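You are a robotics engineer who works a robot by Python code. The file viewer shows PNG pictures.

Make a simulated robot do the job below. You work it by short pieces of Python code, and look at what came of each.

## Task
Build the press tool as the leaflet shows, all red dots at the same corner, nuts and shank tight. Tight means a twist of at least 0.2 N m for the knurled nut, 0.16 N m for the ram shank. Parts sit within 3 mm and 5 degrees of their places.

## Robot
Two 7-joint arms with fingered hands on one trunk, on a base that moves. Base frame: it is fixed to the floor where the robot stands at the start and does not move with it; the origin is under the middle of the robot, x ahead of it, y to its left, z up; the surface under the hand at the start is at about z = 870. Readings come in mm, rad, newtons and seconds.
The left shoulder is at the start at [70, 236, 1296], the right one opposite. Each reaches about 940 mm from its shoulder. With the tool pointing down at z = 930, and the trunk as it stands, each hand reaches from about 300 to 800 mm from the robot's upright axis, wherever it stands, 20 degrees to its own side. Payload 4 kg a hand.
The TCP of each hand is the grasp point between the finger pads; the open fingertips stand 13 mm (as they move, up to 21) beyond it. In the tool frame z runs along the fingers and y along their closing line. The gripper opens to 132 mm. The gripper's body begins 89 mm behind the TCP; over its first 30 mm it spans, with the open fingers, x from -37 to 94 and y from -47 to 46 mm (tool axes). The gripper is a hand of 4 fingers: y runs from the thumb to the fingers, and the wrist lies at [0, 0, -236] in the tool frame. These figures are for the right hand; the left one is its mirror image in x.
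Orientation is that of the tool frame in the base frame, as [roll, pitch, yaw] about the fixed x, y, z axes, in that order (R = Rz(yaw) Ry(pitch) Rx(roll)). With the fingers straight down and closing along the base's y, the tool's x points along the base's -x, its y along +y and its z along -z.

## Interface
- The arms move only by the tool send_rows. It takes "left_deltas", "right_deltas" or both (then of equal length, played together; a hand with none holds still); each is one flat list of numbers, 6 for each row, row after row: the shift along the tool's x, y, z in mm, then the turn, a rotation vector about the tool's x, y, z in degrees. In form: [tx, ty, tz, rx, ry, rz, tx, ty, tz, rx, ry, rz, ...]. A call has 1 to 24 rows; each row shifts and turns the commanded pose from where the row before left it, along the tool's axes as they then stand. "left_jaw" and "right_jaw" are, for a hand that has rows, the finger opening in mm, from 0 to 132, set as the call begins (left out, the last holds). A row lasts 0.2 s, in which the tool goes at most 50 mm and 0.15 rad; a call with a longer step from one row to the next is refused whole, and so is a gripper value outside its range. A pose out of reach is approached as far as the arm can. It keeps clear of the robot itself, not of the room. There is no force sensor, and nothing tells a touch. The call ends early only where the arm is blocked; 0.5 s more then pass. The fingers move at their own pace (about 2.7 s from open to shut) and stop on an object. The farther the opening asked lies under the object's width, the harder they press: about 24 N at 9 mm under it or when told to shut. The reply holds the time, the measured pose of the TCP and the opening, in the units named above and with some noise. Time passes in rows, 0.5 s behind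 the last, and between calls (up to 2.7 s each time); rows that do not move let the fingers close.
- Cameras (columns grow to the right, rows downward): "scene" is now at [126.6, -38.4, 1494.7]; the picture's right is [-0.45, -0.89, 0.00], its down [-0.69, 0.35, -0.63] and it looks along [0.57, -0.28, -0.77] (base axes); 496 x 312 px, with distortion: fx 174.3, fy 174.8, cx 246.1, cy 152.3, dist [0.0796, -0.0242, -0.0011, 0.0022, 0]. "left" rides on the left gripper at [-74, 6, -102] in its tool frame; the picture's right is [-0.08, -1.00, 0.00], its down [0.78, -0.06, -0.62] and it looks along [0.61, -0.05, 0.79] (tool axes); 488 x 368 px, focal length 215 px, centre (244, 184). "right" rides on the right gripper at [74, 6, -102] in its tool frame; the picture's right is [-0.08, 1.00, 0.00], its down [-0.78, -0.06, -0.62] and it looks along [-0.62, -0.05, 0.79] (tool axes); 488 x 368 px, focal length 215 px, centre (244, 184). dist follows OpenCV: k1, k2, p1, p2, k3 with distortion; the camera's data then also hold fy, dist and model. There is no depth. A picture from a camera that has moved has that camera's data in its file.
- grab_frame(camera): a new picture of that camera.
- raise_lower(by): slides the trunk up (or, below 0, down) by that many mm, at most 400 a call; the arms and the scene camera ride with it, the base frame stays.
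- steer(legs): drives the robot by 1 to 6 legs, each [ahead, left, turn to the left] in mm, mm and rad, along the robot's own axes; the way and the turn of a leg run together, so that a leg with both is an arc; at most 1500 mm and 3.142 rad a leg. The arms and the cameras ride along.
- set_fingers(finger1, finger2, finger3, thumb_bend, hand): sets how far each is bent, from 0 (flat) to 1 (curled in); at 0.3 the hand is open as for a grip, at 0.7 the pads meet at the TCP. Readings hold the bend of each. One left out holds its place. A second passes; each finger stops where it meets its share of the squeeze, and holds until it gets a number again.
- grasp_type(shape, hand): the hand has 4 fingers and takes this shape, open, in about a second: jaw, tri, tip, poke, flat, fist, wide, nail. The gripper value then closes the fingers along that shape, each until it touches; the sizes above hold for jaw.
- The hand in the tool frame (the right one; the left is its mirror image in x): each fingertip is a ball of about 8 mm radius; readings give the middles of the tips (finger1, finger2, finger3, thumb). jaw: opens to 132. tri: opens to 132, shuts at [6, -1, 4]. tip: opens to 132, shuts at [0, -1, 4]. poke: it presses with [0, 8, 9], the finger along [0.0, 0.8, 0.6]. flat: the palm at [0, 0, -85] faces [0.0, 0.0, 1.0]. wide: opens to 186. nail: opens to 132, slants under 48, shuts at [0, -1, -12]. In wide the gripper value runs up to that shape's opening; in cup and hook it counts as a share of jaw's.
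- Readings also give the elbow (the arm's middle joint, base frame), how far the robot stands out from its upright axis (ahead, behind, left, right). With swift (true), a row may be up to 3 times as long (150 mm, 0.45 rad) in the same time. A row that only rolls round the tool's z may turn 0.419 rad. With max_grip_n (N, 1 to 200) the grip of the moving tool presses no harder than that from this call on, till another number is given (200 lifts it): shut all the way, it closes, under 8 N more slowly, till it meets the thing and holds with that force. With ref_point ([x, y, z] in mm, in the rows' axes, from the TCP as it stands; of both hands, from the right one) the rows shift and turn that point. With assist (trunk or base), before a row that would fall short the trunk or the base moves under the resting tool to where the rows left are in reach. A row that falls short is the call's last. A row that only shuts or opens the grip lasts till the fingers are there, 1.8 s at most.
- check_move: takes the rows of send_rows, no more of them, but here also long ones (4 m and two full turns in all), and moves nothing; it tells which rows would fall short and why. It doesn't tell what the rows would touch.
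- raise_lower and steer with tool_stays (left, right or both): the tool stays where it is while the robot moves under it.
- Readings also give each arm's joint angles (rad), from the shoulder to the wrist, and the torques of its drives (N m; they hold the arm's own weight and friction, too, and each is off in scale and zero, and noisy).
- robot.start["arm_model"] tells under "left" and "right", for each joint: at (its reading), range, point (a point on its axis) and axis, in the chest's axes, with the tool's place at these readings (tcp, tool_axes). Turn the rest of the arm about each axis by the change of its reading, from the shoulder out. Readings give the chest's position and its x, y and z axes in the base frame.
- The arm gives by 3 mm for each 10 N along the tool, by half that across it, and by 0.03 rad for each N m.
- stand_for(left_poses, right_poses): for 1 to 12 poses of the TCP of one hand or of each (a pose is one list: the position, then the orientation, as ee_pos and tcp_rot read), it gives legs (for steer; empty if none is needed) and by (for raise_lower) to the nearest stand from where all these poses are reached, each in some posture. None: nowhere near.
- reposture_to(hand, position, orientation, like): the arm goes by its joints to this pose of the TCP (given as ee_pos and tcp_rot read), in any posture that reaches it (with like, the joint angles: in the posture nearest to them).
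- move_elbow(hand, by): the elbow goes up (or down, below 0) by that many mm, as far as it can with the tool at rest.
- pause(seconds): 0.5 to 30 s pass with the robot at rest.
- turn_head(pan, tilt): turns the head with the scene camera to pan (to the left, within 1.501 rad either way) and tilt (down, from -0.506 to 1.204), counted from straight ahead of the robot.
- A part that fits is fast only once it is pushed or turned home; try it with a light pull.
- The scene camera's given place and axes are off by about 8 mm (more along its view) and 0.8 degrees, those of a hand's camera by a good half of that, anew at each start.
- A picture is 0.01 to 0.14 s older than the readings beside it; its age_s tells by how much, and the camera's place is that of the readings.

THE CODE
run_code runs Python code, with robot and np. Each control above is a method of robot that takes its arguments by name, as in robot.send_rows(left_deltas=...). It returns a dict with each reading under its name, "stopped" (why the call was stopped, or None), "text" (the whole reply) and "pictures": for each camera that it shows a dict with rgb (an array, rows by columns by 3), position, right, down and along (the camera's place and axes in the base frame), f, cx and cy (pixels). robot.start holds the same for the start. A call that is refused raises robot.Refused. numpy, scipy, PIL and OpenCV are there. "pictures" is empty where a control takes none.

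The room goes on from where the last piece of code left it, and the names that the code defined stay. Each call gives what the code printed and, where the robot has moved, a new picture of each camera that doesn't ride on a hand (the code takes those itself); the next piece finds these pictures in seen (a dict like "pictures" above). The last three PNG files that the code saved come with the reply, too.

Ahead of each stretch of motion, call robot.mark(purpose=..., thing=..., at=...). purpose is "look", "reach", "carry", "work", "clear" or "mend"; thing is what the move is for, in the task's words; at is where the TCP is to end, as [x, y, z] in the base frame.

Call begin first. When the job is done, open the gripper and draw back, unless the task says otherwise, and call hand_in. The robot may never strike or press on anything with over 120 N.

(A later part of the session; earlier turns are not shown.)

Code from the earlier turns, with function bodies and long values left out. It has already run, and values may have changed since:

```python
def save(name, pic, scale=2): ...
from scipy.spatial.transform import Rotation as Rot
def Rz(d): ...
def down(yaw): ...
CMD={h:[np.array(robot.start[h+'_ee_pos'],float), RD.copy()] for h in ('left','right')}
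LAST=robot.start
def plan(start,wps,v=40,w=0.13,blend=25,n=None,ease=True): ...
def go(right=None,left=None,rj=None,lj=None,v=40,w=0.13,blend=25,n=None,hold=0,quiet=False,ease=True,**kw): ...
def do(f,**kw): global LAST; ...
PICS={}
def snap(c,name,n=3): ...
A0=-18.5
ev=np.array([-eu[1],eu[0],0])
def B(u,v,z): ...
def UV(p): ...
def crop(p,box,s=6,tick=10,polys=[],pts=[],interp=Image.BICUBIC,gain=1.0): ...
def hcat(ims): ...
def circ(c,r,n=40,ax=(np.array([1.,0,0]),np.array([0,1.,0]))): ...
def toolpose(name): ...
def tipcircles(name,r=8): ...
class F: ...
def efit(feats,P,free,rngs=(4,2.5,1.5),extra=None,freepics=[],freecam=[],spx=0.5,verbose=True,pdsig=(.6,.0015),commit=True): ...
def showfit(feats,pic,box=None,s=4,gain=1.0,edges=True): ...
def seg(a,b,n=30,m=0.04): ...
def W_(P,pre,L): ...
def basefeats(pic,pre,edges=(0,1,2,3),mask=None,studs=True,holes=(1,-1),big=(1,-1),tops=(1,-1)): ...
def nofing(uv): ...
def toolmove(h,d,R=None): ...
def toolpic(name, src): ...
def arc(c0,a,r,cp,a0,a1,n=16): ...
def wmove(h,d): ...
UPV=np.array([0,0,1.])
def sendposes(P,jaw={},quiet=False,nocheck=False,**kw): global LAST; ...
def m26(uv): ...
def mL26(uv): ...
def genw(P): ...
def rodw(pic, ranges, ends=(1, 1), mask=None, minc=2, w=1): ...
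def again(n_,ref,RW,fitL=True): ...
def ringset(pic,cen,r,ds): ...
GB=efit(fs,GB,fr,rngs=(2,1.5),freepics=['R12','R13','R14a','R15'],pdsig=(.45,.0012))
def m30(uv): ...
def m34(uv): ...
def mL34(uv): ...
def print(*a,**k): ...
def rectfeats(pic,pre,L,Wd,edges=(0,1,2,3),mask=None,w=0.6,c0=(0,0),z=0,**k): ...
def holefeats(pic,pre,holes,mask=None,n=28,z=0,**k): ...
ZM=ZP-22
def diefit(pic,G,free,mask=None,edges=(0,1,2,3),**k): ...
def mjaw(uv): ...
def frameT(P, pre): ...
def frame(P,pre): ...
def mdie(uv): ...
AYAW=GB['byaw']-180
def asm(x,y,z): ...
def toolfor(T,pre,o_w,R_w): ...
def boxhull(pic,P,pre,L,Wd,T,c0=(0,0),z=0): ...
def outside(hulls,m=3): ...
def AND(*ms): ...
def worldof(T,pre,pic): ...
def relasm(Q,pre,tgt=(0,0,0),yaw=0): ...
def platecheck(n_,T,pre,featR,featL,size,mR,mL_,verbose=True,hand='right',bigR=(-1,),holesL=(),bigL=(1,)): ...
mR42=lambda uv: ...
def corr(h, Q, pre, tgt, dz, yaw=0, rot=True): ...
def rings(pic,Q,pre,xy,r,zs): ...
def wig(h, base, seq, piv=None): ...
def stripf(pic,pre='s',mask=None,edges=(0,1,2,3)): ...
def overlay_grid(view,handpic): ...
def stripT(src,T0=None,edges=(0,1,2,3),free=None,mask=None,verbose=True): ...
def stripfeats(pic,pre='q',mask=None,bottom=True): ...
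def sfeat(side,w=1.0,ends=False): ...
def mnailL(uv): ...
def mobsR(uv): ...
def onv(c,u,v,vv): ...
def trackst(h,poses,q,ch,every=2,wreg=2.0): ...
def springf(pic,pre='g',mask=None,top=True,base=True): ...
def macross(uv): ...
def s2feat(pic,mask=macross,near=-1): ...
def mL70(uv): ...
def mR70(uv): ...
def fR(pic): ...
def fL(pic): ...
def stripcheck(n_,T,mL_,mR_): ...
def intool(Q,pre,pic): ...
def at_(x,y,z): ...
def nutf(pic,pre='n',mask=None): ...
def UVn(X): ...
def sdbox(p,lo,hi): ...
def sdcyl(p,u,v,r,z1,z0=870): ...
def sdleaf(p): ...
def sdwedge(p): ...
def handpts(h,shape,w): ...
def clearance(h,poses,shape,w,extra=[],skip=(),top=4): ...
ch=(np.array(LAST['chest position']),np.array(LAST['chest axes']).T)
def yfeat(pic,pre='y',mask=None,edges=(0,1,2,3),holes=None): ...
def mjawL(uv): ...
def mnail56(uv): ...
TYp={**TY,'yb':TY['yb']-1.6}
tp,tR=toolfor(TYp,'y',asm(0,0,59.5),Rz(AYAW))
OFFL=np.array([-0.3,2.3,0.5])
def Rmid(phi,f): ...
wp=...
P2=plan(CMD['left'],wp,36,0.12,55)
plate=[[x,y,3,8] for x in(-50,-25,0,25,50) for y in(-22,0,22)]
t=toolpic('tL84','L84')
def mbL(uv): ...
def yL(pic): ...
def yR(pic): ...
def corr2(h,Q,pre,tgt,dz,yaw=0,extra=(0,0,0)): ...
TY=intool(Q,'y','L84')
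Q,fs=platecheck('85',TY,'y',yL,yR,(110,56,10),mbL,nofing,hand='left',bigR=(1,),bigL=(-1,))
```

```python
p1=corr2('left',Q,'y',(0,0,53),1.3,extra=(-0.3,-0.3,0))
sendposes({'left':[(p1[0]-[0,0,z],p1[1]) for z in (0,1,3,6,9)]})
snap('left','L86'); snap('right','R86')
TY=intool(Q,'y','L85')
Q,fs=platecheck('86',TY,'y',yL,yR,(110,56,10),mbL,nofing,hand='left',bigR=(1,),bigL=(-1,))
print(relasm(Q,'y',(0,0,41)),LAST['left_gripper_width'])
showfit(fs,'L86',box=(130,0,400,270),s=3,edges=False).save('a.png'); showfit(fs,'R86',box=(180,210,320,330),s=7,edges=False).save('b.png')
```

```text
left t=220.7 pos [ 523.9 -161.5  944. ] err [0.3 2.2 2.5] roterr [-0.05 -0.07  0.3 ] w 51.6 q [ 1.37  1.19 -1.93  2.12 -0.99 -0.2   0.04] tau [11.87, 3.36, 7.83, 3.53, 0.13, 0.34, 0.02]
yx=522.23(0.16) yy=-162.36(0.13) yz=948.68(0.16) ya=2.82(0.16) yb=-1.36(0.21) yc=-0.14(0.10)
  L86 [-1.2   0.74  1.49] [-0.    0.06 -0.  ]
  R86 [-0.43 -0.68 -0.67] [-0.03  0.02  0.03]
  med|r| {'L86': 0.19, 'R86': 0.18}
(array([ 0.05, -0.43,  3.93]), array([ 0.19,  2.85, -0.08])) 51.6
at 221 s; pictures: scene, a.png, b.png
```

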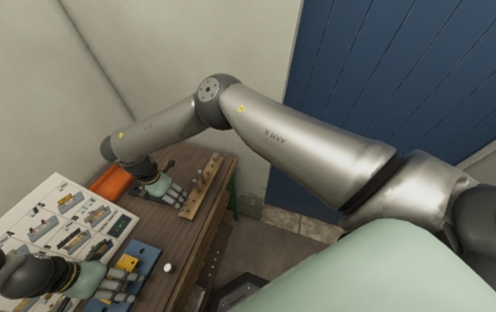

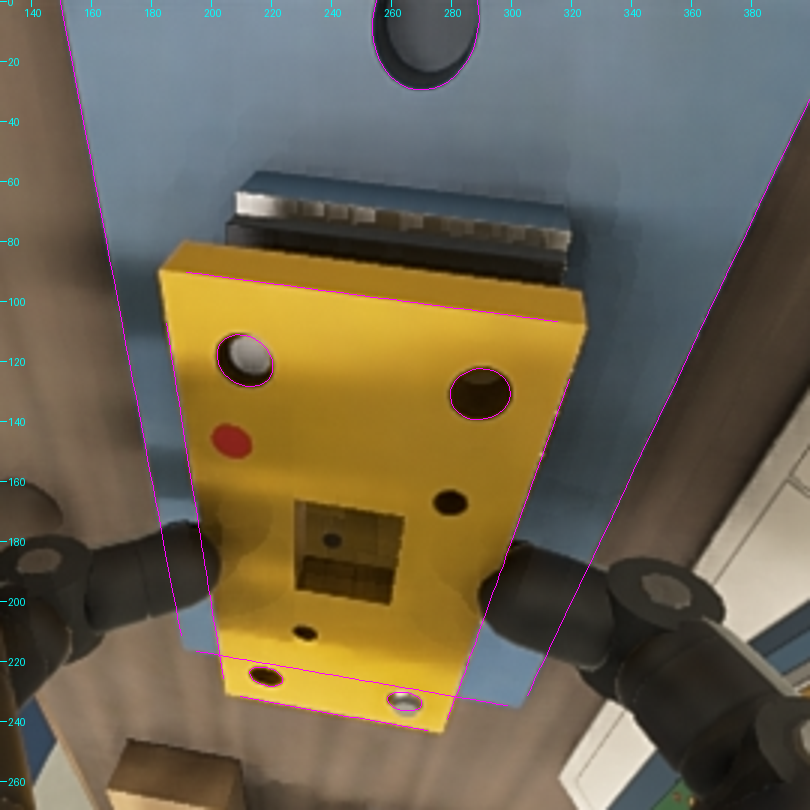

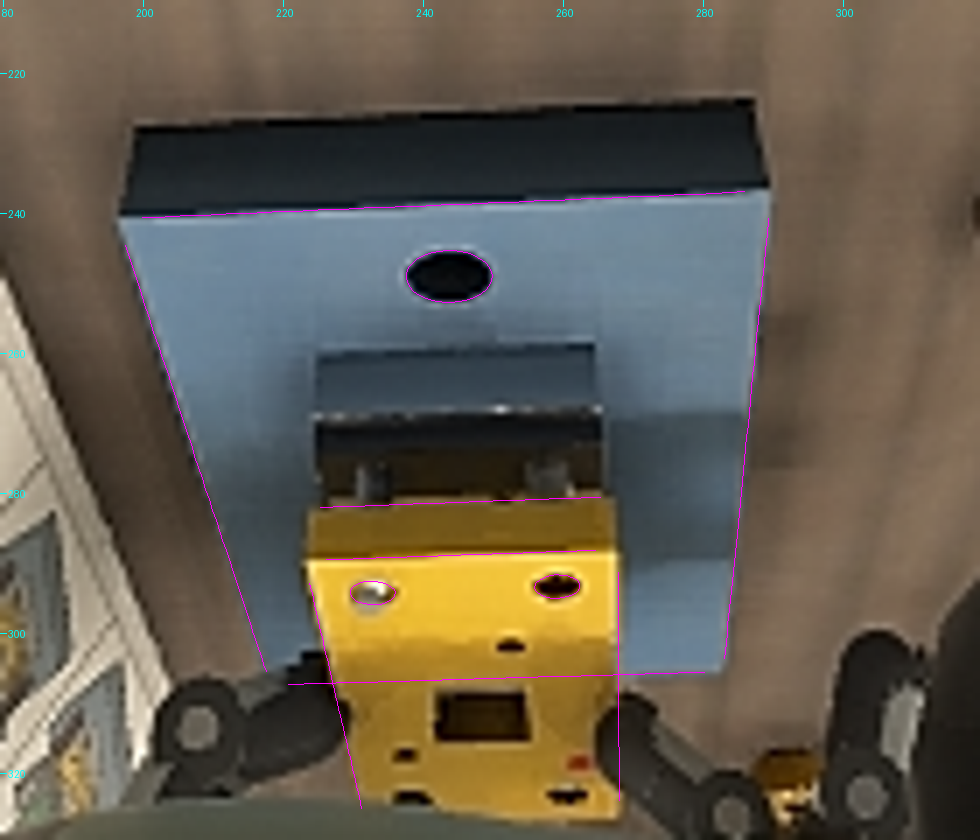

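```python
p1=corr2('left',Q,'y',(0,0,41),1.0,extra=(0,-0.8,0))
sendposes({'left':[(p1[0]-[0,0,z],p1[1]) for z in (0,1.5,3.5,5.5)]})
snap('left','L87'); snap('right','R87')
TY=intool(Q,'y','L86')
Q,fs=platecheck('87',TY,'y',yL,yR,(110,56,10),mbL,nofing,hand='left',bigR=(1,),bigL=(-1,))
print(relasm(Q,'y',(0,0,30)),LAST['left_gripper_width'])
showfit(fs,'L87',box=(130,0,400,270),s=3,edges=False).save('a.png'); showfit(fs,'R87',box=(180,210,320,330),s=7,edges=False).save('b.png')
```

```text
left t=221.9 pos [ 523.  -162.1  937.2] err [-0.9  2.1  2.1] roterr [-0.03  0.2  -0.02] w 51.6 q [ 1.34  1.24 -1.94  2.11 -0.89 -0.2  -0.05] tau [10.42, 3.42, 7.1, 3.35, 0.21, 0.22, 0.11]
yx=522.61(0.15) yy=-162.04(0.14) yz=942.05(0.16) ya=-2.05(0.16) yb=0.43(0.23) yc=-0.15(0.11)
  L87 [-1.2  -0.    0.13] [0.02 0.08 0.02]
  R87 [-0.4  -0.55 -0.71] [-0.03 -0.    0.03]
  med|r| {'L87': 0.2, 'R87': 0.16}
(array([-0.37, -0.17,  8.3 ]), array([-0.03, -2.96, -0.34])) 51.6
at 222 s; pictures: scene, a.png, b.png
```

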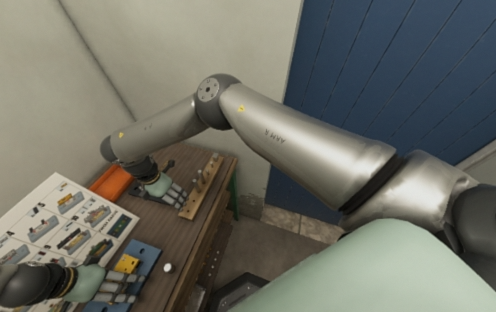

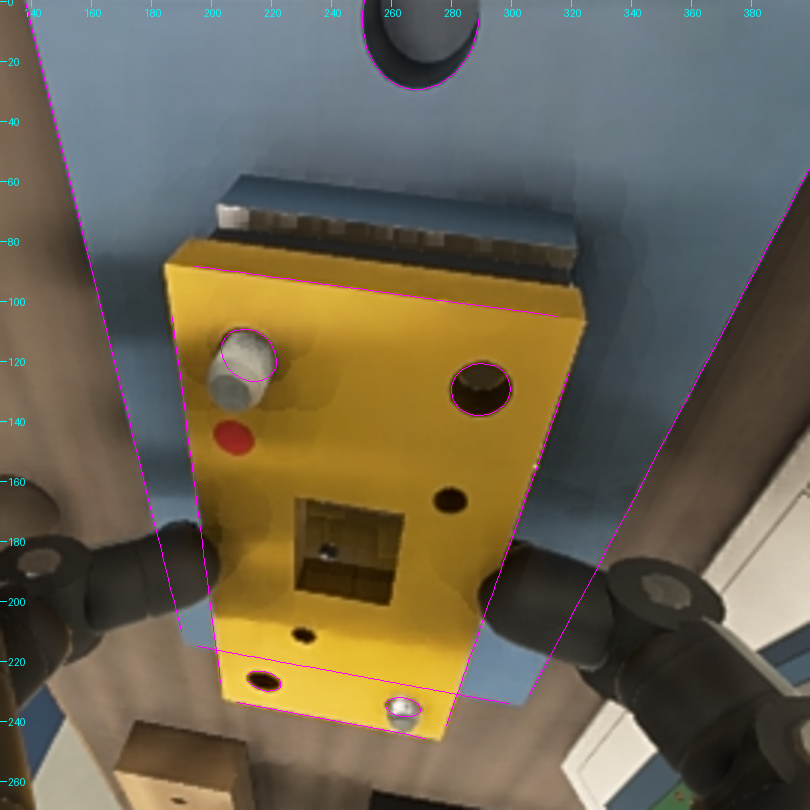

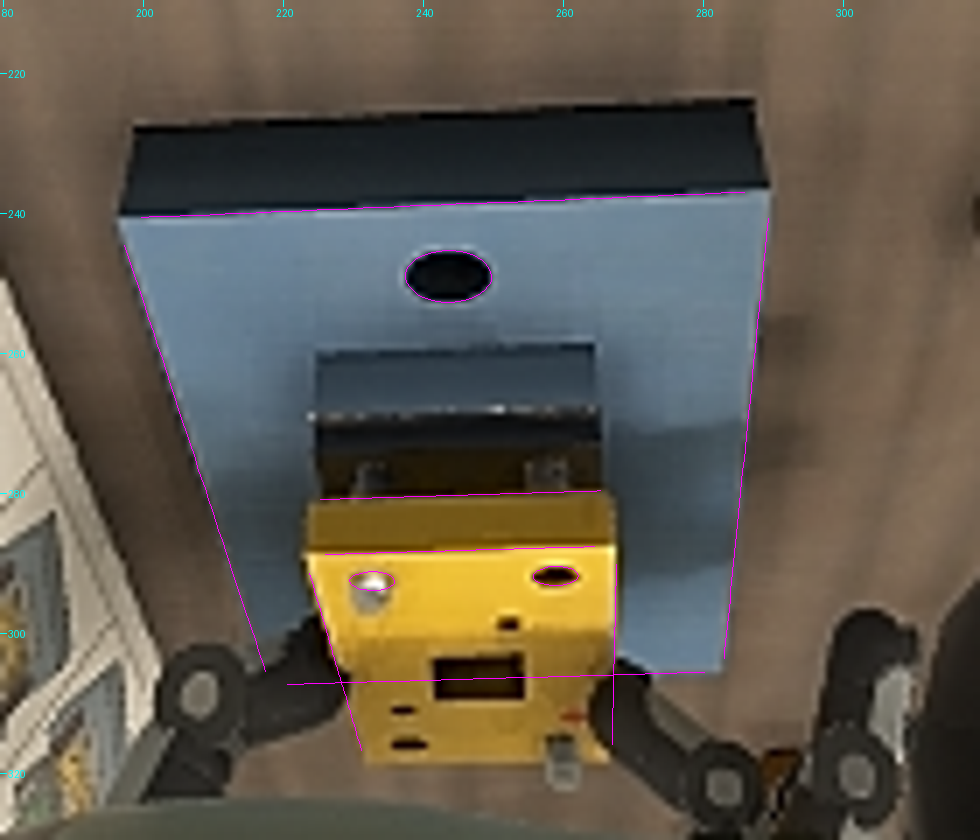

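```python
p1=corr2('left',Q,'y',(0.1,0.1,30),0.5,extra=(0,0.3,0.1))
seq=[(0,0,0,0,0,0),(0.3,0.2,-1,0,0.3,0.3),(0,0,-2.5,0,0.3,0),(0,0,-4,0,0,0)]
sendposes({'left':wig('left',p1,seq,piv=frame(Q,'y')[0])})
snap('left','L88'); snap('right','R88')
TY=intool(Q,'y','L87')
Q,fs=platecheck('88',TY,'y',yL,yR,(110,56,10),mbL,nofing,hand='left',bigR=(1,),bigL=(-1,))
print(relasm(Q,'y',(0,0,30)),LAST['left_gripper_width'])
showfit(fs,'L88',box=(130,0,400,270),s=3,edges=False).save('a.png'); showfit(fs,'R88',box=(180,210,320,330),s=7,edges=False).save('b.png')
```

```text
left t=223.2 pos [ 523.7 -161.   931.9] err [-0.4  3.3  1.4] roterr [0.12 0.07 0.08] w 39.4 q [ 1.34  1.18 -1.93  2.09 -0.96 -0.2   0.01] tau [9.71, 2.0, 6.26, 4.11, 0.47, 0.87, 0.07]
yx=522.71(0.16) yy=-162.76(0.15) yz=935.39(0.19) ya=1.14(0.21) yb=-0.30(0.29) yc=-1.10(0.12)
  L88 [-0.18  0.46  0.55] [-0.06  0.03  0.04]
  R88 [-0.32 -0.47 -0.81] [-0.01  0.07 -0.03]
  med|r| {'L88': 0.24, 'R88': 0.18}
(array([0.29, 0.16, 1.64]), array([ 0.22,  1.56, -1.1 ])) 39.4
at 223 s; pictures: scene, a.png, b.png
```

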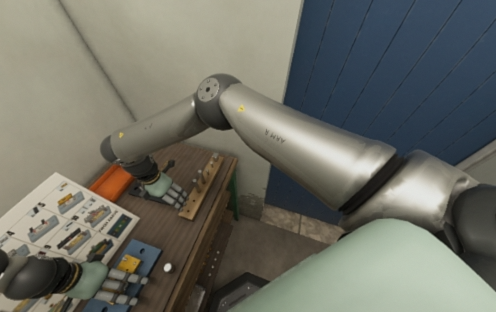

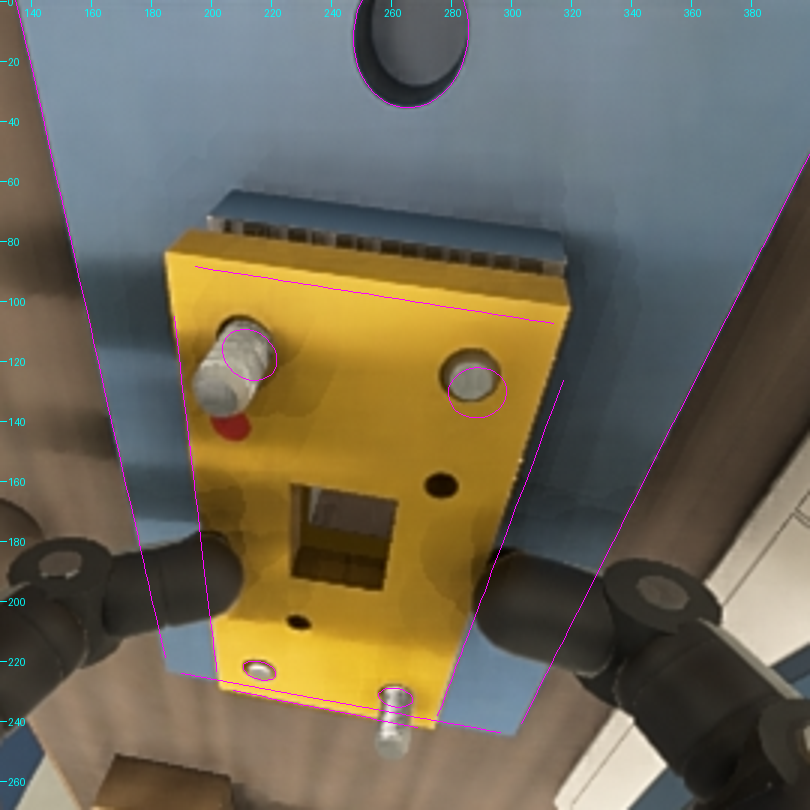

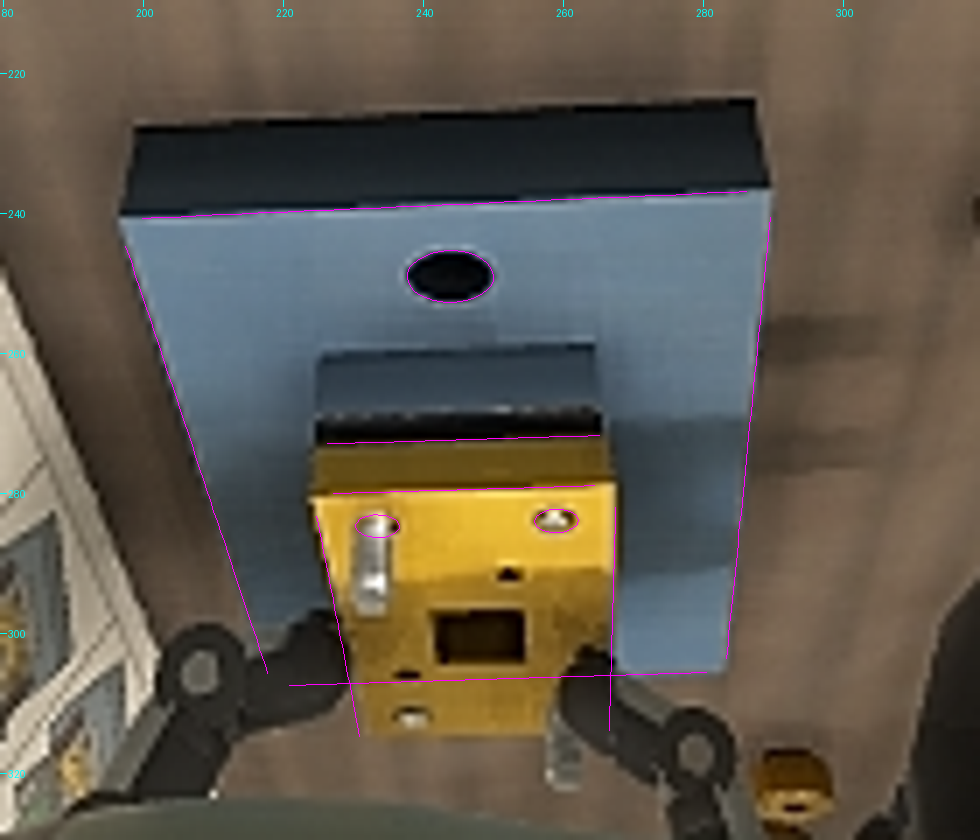

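```python
o=asm(0,0,30); Q={**GB,'yx':o[0],'yy':o[1],'yz':o[2],'ya':0,'yb':0,'yc':0,'yR0':Rz(AYAW)}
fs=basefeats('L88','b',mask=AND(mbL,outside([boxhull('L88',Q,'y',110,56,30)])),holes=(),big=(1,),studs=False)+basefeats('R88','b',mask=AND(nofing,lambda uv:uv[:,1]<285),holes=(),big=(-1,),studs=False)
fs+=yfeat('L88',mask=mnail56,holes=[(-43,17,4.15),(22,-7.4,2.4),(-22,17,2.4)])+yR('R88')[:3]
Q=efit(fs,Q,{'y'+k:2 for k in 'xyzabc'},freepics=['L88','R88'],pdsig=(1.5,.003),rngs=(3,2,1.5)); print(relasm(Q,'y',(0,0,30)))
showfit(fs,'L88',box=(130,0,400,270),s=3,edges=False).save('a.png')
# leaflet close-up of step 6
crop(PICS['L65'],(190,240,300,368),8,gain=0.9,tick=0).rotate(180).save('b.png')
```

```text
yx=522.20(0.15) yy=-162.01(0.14) yz=933.71(0.19) ya=-0.21(0.19) yb=-0.19(0.30) yc=-0.08(0.12)
  L88 [-0.11  0.17  0.55] [0.07 0.06 0.06]
  R88 [-0.2  -0.22 -0.74] [-0.07  0.03  0.02]
  med|r| {'L88': 0.19, 'R88': 0.17}
(array([-0.27, -0.56, -0.04]), array([ 0.24, -0.14, -0.08]))
at 223 s; pictures: a.png, b.png
```

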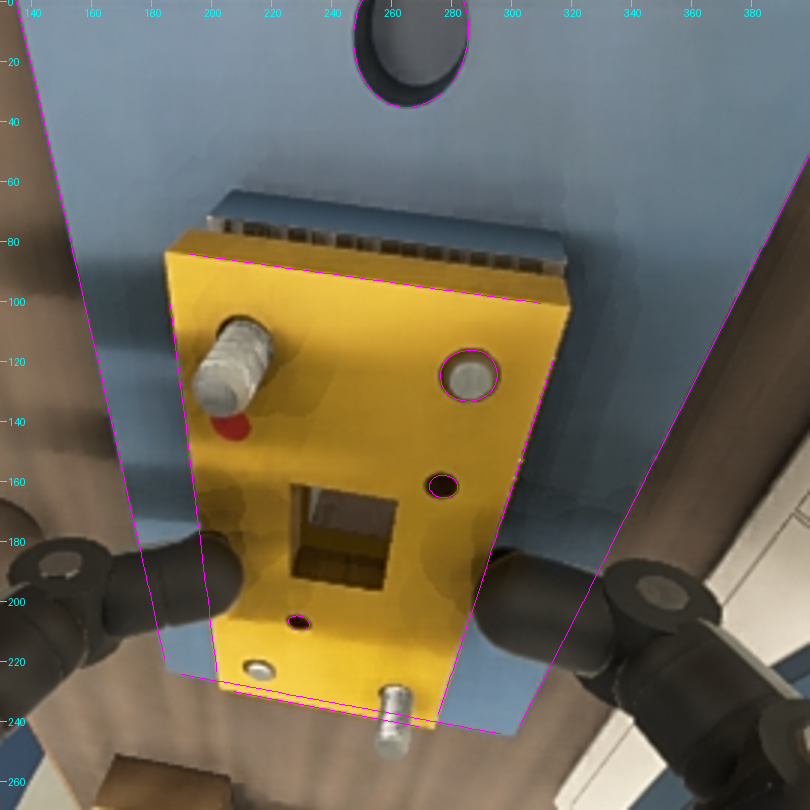

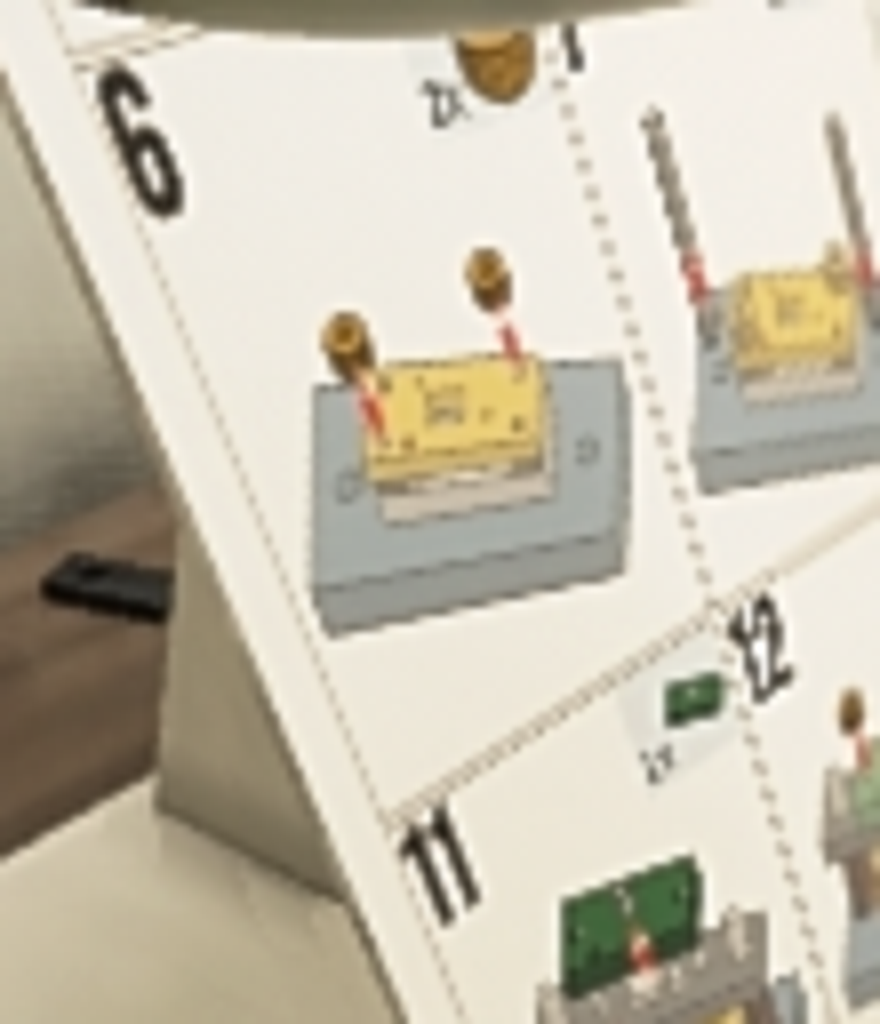

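```python
n0=B(459,229,ZM+13); N1={'nx':n0[0],'ny':n0[1],'nz':n0[2],'nR':12.7,'nr':4.1,'nH':13.}
fs=[]
for pic in ('L49','L50','L55','L65'): fs+=nutf(pic)
for pic in ('L65','L49'): fs.append(F(pic,lambda P,c:arc(np.array([P['nx'],P['ny'],P['nz']-P['nH']]),UPV,P['nR'],c,-60,60,24),chan=[1,.3,-1.3],minc=3))
N1=efit(fs,N1,{'nx':3,'ny':3,'nz':3,'nR':2,'nr':1,'nH':3},freepics=['L49','L50','L55','L65']); print(UV([N1['nx'],N1['ny'],N1['nz']]),N1['nz']-ZM)
hcat([showfit(fs,p,s=6) for p in ('L49','L65','L55')]).save('a.png')
crop(PICS['L68'],(280,220,340,280),12,gain=1.3).save('b.png')
```

```text
nx=507.60(0.43) ny=71.42(0.44) nz=893.73(0.86) nR=12.55(0.08) nr=4.21(0.04) nH=9.53(0.19)
  L49 [ 0.15 -0.12  0.48] [-0.02  0.01  0.01]
  L50 [-0.53  0.21  0.27] [ 0.01  0.02 -0.01]
  L55 [ 0.57  0.18 -0.9 ] [ 0.02 -0.03  0.01]
  L65 [-0.18 -0.27  0.19] [-0.02  0.02  0.  ]
  med|r| {'L49': 0.11, 'L50': 0.1, 'L55': 0.11, 'L65': 0.11}
[458.7  228.8  893.73] 11.974003901413766
at 223 s; pictures: a.png, b.png
```

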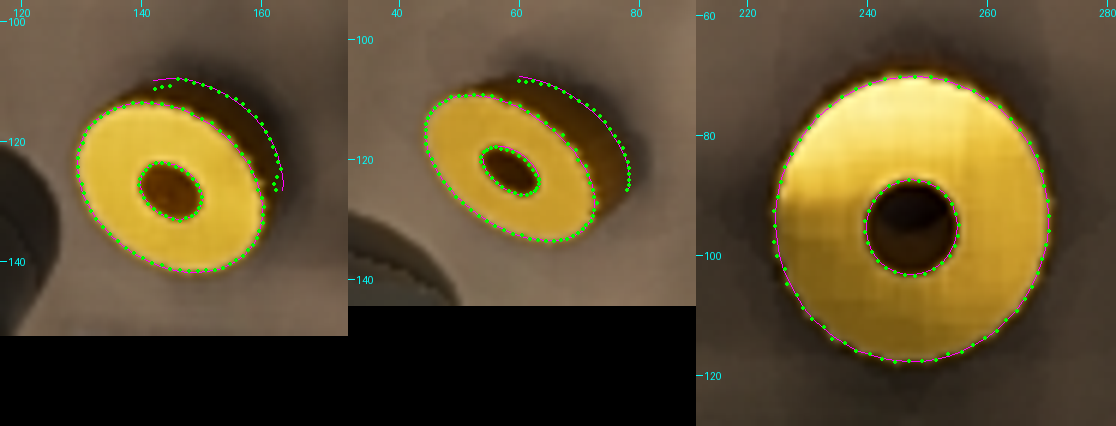

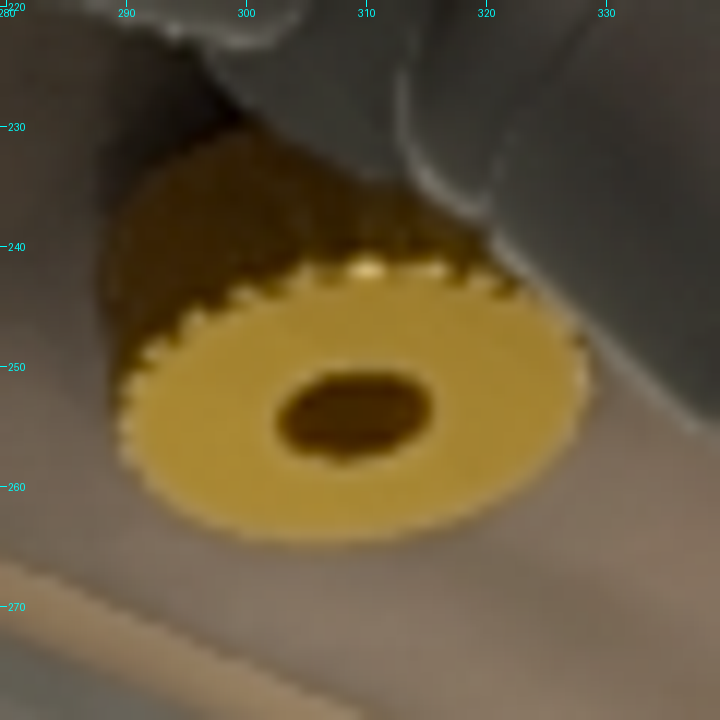

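```python
n0=B(913.5,165.2,ZM+12.5); N4={'nx':n0[0],'ny':n0[1],'nz':n0[2],'nR':12.55,'nr':4.2,'nH':12.5}
mk=lambda uv:~((uv[:,0]>297)&(uv[:,1]<228+(uv[:,0]-297)*0.8))
fs=nutf('L68',mask=mk)+nutf('L66')+nutf('L65')[:1]
fs.append(F('L68',lambda P,c:arc(np.array([P['nx'],P['ny'],P['nz']-P['nH']]),UPV,P['nR'],c,-85,85,50),lambda uv:(uv[:,0]<299)&(uv[:,1]<240),chan=[1,.3,-1.3],minc=2))
fs.append(F('L65',lambda P,c:arc(np.array([P['nx'],P['ny'],P['nz']-P['nH']]),UPV,P['nR'],c,-60,60,24),chan=[1,.3,-1.3],minc=3))
N4=efit(fs,N4,{'nx':3,'ny':3,'nz':3,'nR':(12.55,.1),'nr':1,'nH':3},freepics=['L68','L66','L65'],rngs=(3,2,1.5)); print(UV([N4['nx'],N4['ny'],N4['nz']]),N4['nz']-ZM)
hcat([showfit(fs,p,s=9,gain=1.5) for p in ('L68','L65')]).save('a.png')
crop(PICS['R62'],(280,295,315,330),20,gain=1.4).save('b.png')
```

```text
nx=917.59(0.58) ny=-133.02(0.46) nz=896.64(0.63) nR=12.58(0.06) nr=4.09(0.08) nH=9.99(0.21)
  L68 [ 0.13 -0.12 -0.48] [-0.03  0.02 -0.01]
  L66 [0.12 0.37 0.13] [ 0.02 -0.01  0.01]
  L65 [-0.21 -0.26  0.26] [-0.05 -0.01 -0.05]
  med|r| {'L65': 0.23, 'L66': 0.12, 'L68': 0.23}
[912.38 165.01 896.64] 14.887356530304373
at 223 s; pictures: a.png, b.png
```

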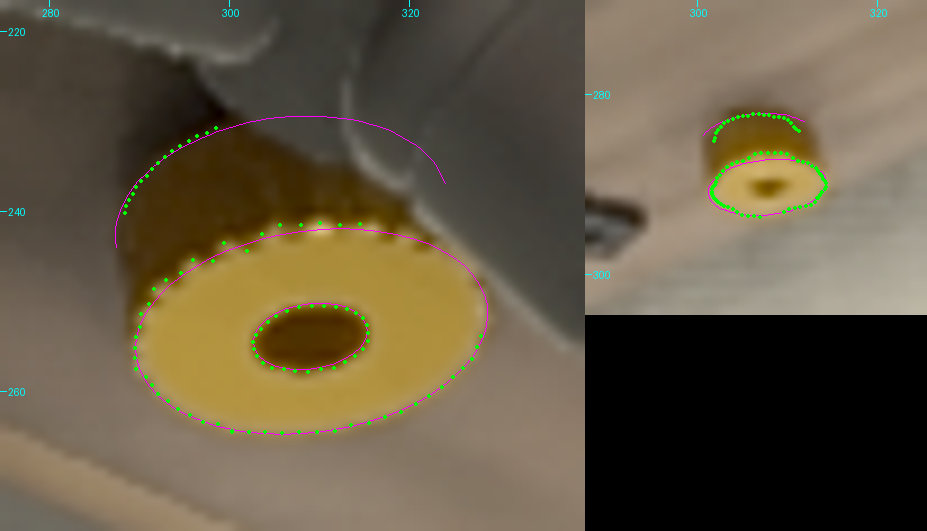

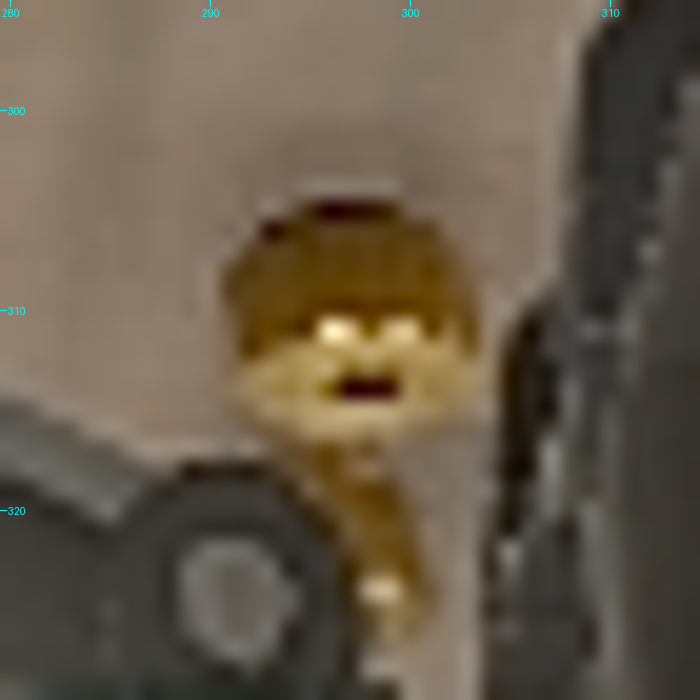

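```python
robot.mark(purpose='clear',thing='stripper plate',at=[float(x) for x in asm(0,0,75)])
c0,C0=CMD['left']
go(left=[(c0+[0,0,14],C0),(B(550,40,980),down(A0+98))],v=20,lj=58,max_grip_n=200,blend=15)
snap('left','L89')
n3=B(803.2,379,ZM)
robot.mark(purpose='reach',thing='knurled nut',at=[float(x) for x in n3+[0,0,14]])
do(robot.grasp_type,shape='jaw',hand='left')
Rn=down(A0+187); OFFL=np.array([-0.8,2.2,0.8])
wp=[(B(565,220,990),down(A0+125)),(B(660,385,988),down(A0+160)),(B(800,385,972),down(A0+186)),(n3+[0,0,55]-OFFL,Rn),(n3+[0,0,38]-OFFL,Rn)]
P2=plan(CMD['left'],wp,45,0.13,40); print(len(P2)); clearance('left',P2[4:]+[(n3+[0,0,14],Rn)],'jaw',40,skip=('nut3',))
sendposes({'left':P2},{'left':36})
snap('left','L90'); save('a.png',PICS['L90']); print(LAST['left_fingertips'],LAST['left_gripper_width'])
crop(PICS['L89'],(130,30,400,270),4).save('b.png')
```

```text
left t=224.5 pos [ 533.2 -132.9  981.4] err [-1.1  3.7  1.4] roterr [-0.03  0.16  0.18] w 57.4 q [ 1.44  1.17 -1.9   2.28 -1.25 -0.32  0.42] tau [11.49, 1.74, 6.99, 2.23, 0.05, 0.05, 0.13]
15
   clr spring1 17 at row 11 part [0, -45, -18]
   clr leaf 49 at row 6 part [23, 60, -45]
   clr green 89 at row 3 part [-23, 28, 5]
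   clr nut1 101 at row 0 part [-23, 28, 5]
left t=229.0 pos [881.3 106.9 920.3] err [-1.5  4.5  1.3] roterr [-0.25  0.11 -0.07] w 36.8 q [ 1.45  1.6  -2.13  1.27 -0.91  0.19  0.65] tau [5.61, 2.9, 7.05, -1.78, 0.11, -0.02, -0.02]
[[-23.0, 26.0, 4.9], [0.0, 25.5, 5.7], [23.2, 26.0, 5.5], [-0.3, -27.5, 3.9]] 36.8
at 229 s; pictures: scene, a.png, b.png
```

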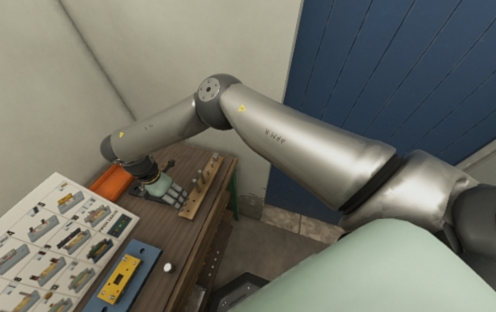

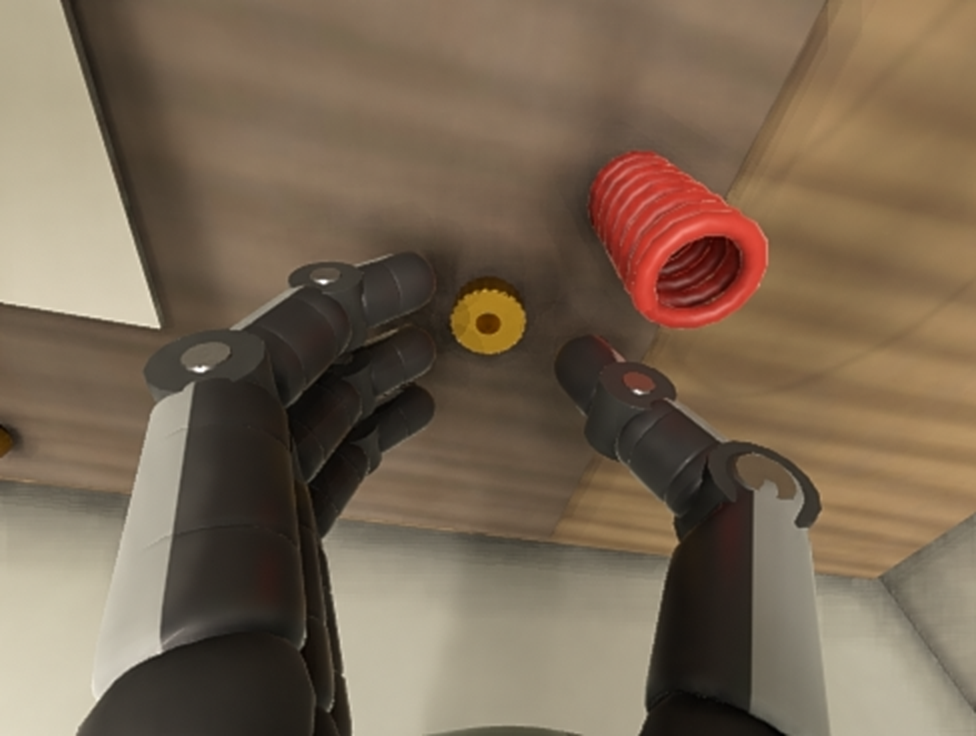

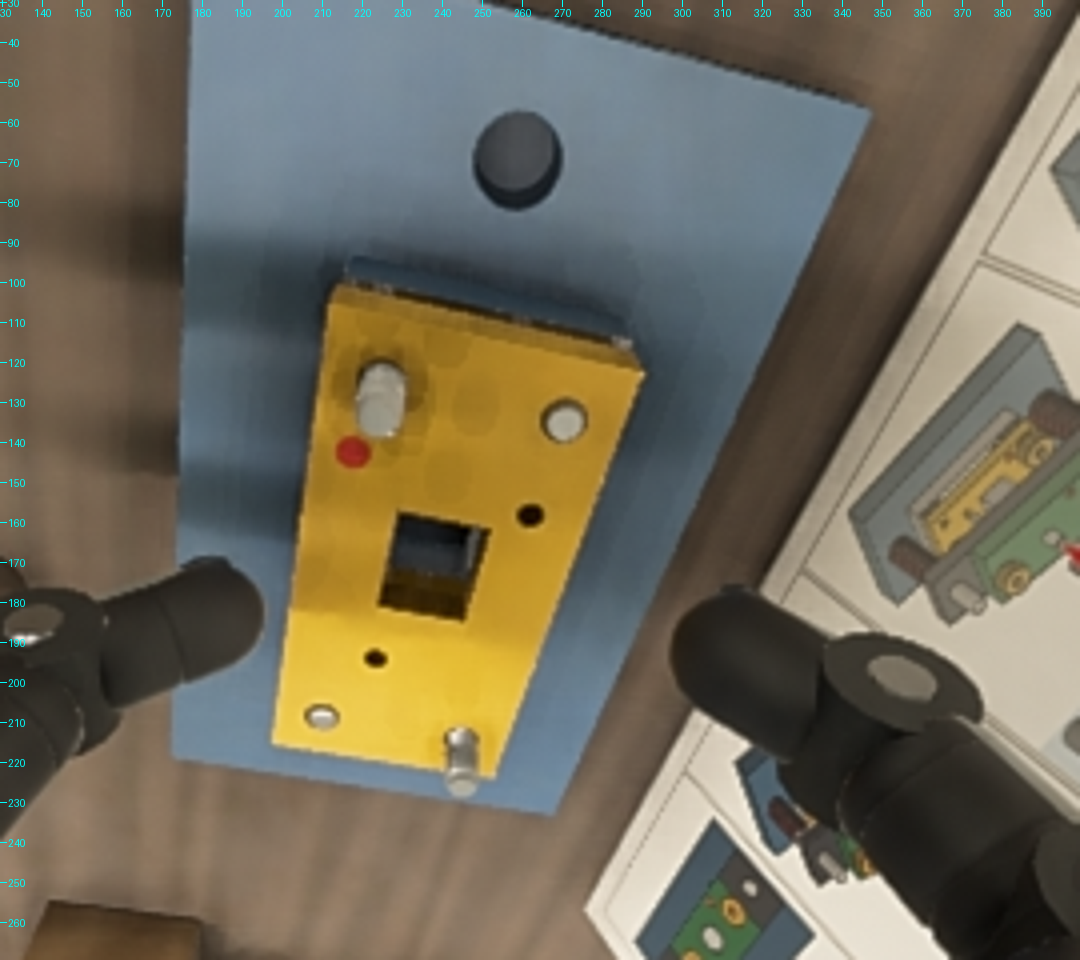

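```python
N3={'nx':n3[0],'ny':n3[1],'nz':ZM+13.5,'nR':12.55,'nr':4.15}
fs=nutf('L90')+nutf('L70a'); N3=efit(fs,N3,{'nx':3,'ny':3,'nz':(ZM+13.5,1)},freepics=['L70a','L90'])
P,R=toolpose('L90'); o=np.array([N3['nx'],N3['ny'],N3['nz']]); st=R.T@(o-P); print('nut in tool',st,'tool z',P[2]-ZM)
c0,C0=CMD['left']; d=o-(P+R@[0,0,0]); d[2]=-(P[2]-ZM-14.0)
go(left=[(c0+d*[1,1,0.55],C0),(c0+d,C0)],v=9,blend=5,lj=33)
snap('left','L91'); print(LAST['left_fingertips'],LAST['left_gripper_width'])
def nutT(src,T0,mask=None,zs=1.0,verbose=True):
    t=toolpic('t'+src,src); C=lambda P:np.array([P['nx'],P['ny'],P['nz']])
    ax=lambda P:(Rot.from_rotvec(np.radians([P['na'],P['nb'],0])).as_matrix()[:,0],-Rot.from_rotvec(np.radians([P['na'],P['nb'],0])).as_matrix()[:,1])
    fs=[F(t,lambda P,c:circ(C(P),12.55,60,ax=ax(P)),mask,minc=4),F(t,lambda P,c:circ(C(P),4.15,28,ax=ax(P)),mask,minc=4,pol=-1)]
    return efit(fs,T0,{'nx':3,'ny':3,'nz':zs,'na':2,'nb':2},verbose=verbose),fs
TN,fs=nutT('L91',{'nx':0,'ny':0,'nz':0.5,'na':0,'nb':0},zs=1.5)
P,R=toolpose('L91'); print('tool z',P[2]-ZM,'nut by pose',R.T@(o-P))
crop(PICS['L91'],(170,110,330,230),6,gain=1.4,polys=tipcircles('L91')+[f.uv for f in fs]).save('a.png')
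```

```text
nx=880.93(0.50) ny=104.37(0.47) nz=895.05(0.56)
  L70a [-0.65 -0.85  0.02] [-0.06  0.05 -0.03]
  L90 [0.69 0.85 0.05] [ 0.04 -0.03  0.03]
  med|r| {'L70a': 0.09, 'L90': 0.15}
nut in tool [-0.48  1.71 23.12] tool z 36.41013873091242
left t=230.0 pos [880.  104.7 897.1] err [-1.9  4.   0.6] roterr [-0.25  0.11 -0.07] w 32.3 q [ 1.39  1.54 -2.17  1.24 -0.81  0.23  0.7 ] tau [5.74, 4.73, 5.81, -2.12, 0.14, -0.04, 0.05]
[[-22.7, 25.2, 5.3], [1.3, 24.1, 5.5], [23.0, 25.0, 5.3], [0.0, -26.4, 4.2]] 32.3
nx=-0.48(0.41) ny=0.45(0.06) nz=0.15(0.55) na=0.01(0.74) nb=-0.06(0.74)
  med|r| {'tL91': 0.2}
tool z 15.039141162665373 nut by pose [-0.24  0.8   1.75]
at 230 s; pictures: scene, a.png
```

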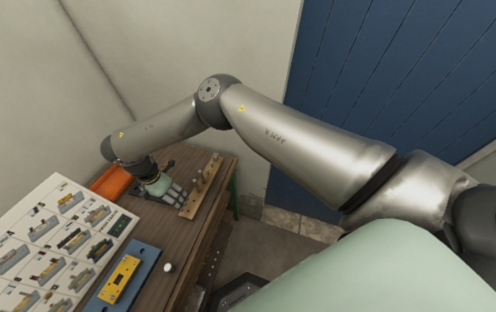

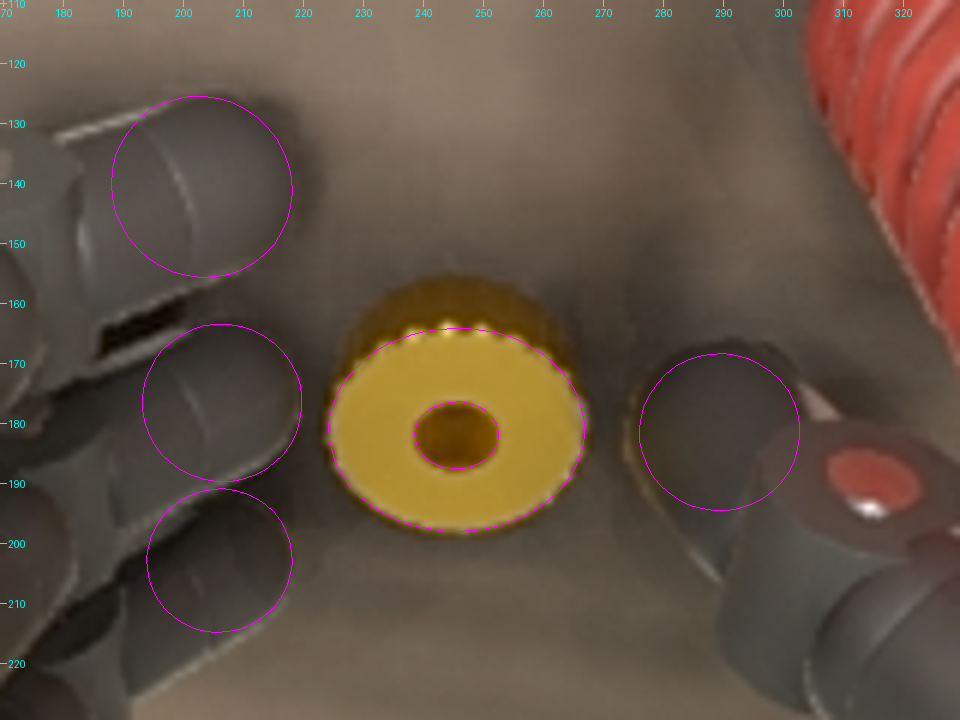

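```python
sendposes({'left':[toolmove('left',(0,0,0.5))]*3},{'left':16},max_grip_n=10)
print(LAST['left_fingertips'])
robot.mark(purpose='carry',thing='knurled nut',at=[float(x) for x in asm(-43,-17,56)])
sendposes({'left':[wmove('left',(0,0,z)) for z in (6,16,28)]})
snap('left','L92'); print(LAST['left_fingertips'],LAST['left_gripper_width'])
def mnutL(uv):
    u,v=uv.T; return ~((v>165)&(v<196)&((u<226)|(u>262)))
TN,fs=nutT('L92',{**TN,'ny':1.5,'nz':0.5},mask=mnutL,zs=1.5)
crop(PICS['L92'],(170,110,330,230),6,gain=1.4,polys=tipcircles('L92')+[f.uv for f in fs]).save('a.png')
```

```text
left t=231.7 pos [880.2 104.3 897.3] err [-1.7  3.6  1.3] roterr [-0.25  0.11 -0.13] w 19.0 q [ 1.39  1.54 -2.17  1.24 -0.81  0.23  0.7 ] tau [5.26, 4.51, 5.91, -2.13, 0.05, 0.04, 0.04]
[[-23.4, 12.6, 2.9], [-0.4, 20.1, 5.6], [22.6, 14.6, 3.5], [0.2, -15.4, 2.2]]
left t=232.9 pos [881.4 105.  925.2] err [-0.5  4.3  1.2] roterr [-0.27 -0.   -0.13] w 17.0 q [ 1.44  1.6  -2.1   1.28 -0.93  0.18  0.64] tau [4.66, 2.47, 6.77, -2.05, 0.13, 0.07, 0.11]
[[-23.5, 14.5, 4.3], [-0.3, 19.1, 5.7], [23.0, 15.7, 3.0], [0.3, -17.4, 3.9]] 17.0
nx=-0.37(0.67) ny=1.11(0.09) nz=1.12(0.91) na=0.95(0.88) nb=-0.58(0.96)
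  med|r| {'tL92': 0.17}
at 233 s; pictures: scene, a.png
```

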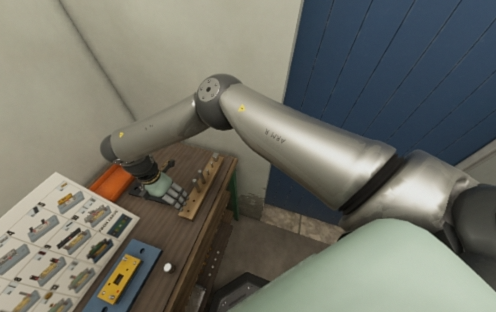

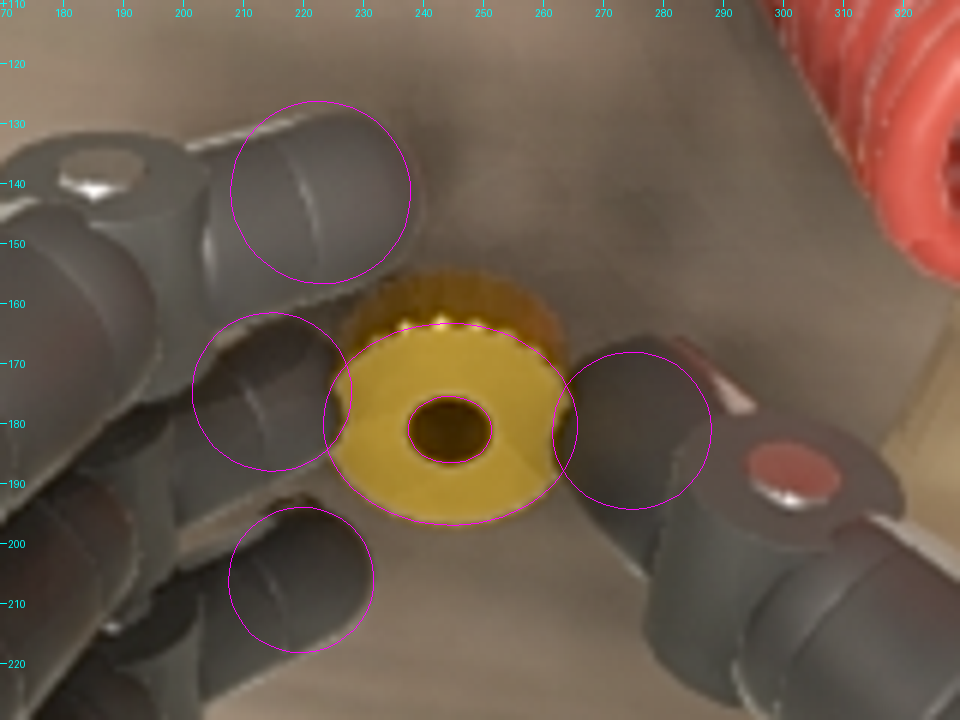

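```python
c0,C0=CMD['left']; OFFL=np.array([-0.5,2.6,0.9])
SL=asm(-43,-17,0); SR=asm(43,17,0)
Rn=down(A0+232); tp=SL+[0,0,48+13.5]-Rn@[TN['nx'],TN['ny'],TN['nz']]
wp=[(c0+[0,0,55],C0),(B(770,388,985),down(A0+190)),(B(650,385,990),down(A0+197)),(B(545,200,990),down(A0+218)),(tp-OFFL+ev*25+[0,0,12],Rn),(tp-OFFL,Rn)]
P2=plan(CMD['left'],wp,45,0.13,45); print(len(P2)); clearance('left',P2,'jaw',20,skip=('nut3',))
q2=trackst('left',P2,np.array(LAST['left_joint angles']),ch,every=4)
sendposes({'left':P2})
snap('left','L93'); snap('right','R93'); print(LAST['left_fingertips'],LAST['left_gripper_width'],[k for k in LAST if 'allow' in k],LAST.get("left joints allow a turn about the tool's z of"))
crop(PICS['L93'],(60,0,430,300),3,gain=1.2).save('a.png'); crop(PICS['R93'],(200,230,310,340),8,gain=1.2).save('b.png')
```

```text
15
   clr studL 10 at row 14 part [0, -19, 4]
   clr stack 18 at row 14 part [23, 18, 5]
   clr spring1 24 at row 0 part [0, -35, -18]
   clr studR 43 at row 14 part [-23, 36, -12]
0 [804. 375. 943.] err 0.0 [ 1.48  1.63 -2.04  1.31 -1.02  0.14  0.63] m 0.44 elbow [ 564.  436. 1397.] clr 74
4 [675. 383. 989.] err 0.0 [ 1.53  2.04 -1.91  1.86 -1.2  -0.09  0.86] m 0.26 elbow [ 449.  516. 1407.] clr 133
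8 [575. 253. 990.] err 0.0 [ 1.55  1.94 -2.    2.33 -1.23 -0.3   1.68] m 0.18 elbow [ 480.  501. 1400.] clr 182
12 [533.  93. 978.] err 0.0 [ 1.52  1.3  -2.04  2.38 -1.21 -0.38  2.68] m 0.13 elbow [ 630.  340. 1391.] clr 223
14 [531.  53. 965.] err 0.0 [ 1.49  1.14 -2.02  2.3  -1.19 -0.37  2.8 ] m 0.21 elbow [ 648.  289. 1384.] clr 225
left t=236.4 pos [ 519.7 -115.1  967.3] err [-0.7  2.6  1.8] roterr [-0.19  0.56 -0.15] w 17.4 q [ 1.52  1.16 -2.07  2.32 -1.16 -0.37  2.78] tau [10.48, 0.33, 6.68, 3.01, 0.07, -0.12, 0.14]
[[-23.5, 14.5, 4.3], [-0.3, 19.1, 5.7], [23.0, 16.7, 4.8], [-0.5, -17.6, 3.1]] 17.4 ["left joints allow a turn about the tool's z of"] [5.76, -0.175]
at 236 s; pictures: scene, a.png, b.png
```

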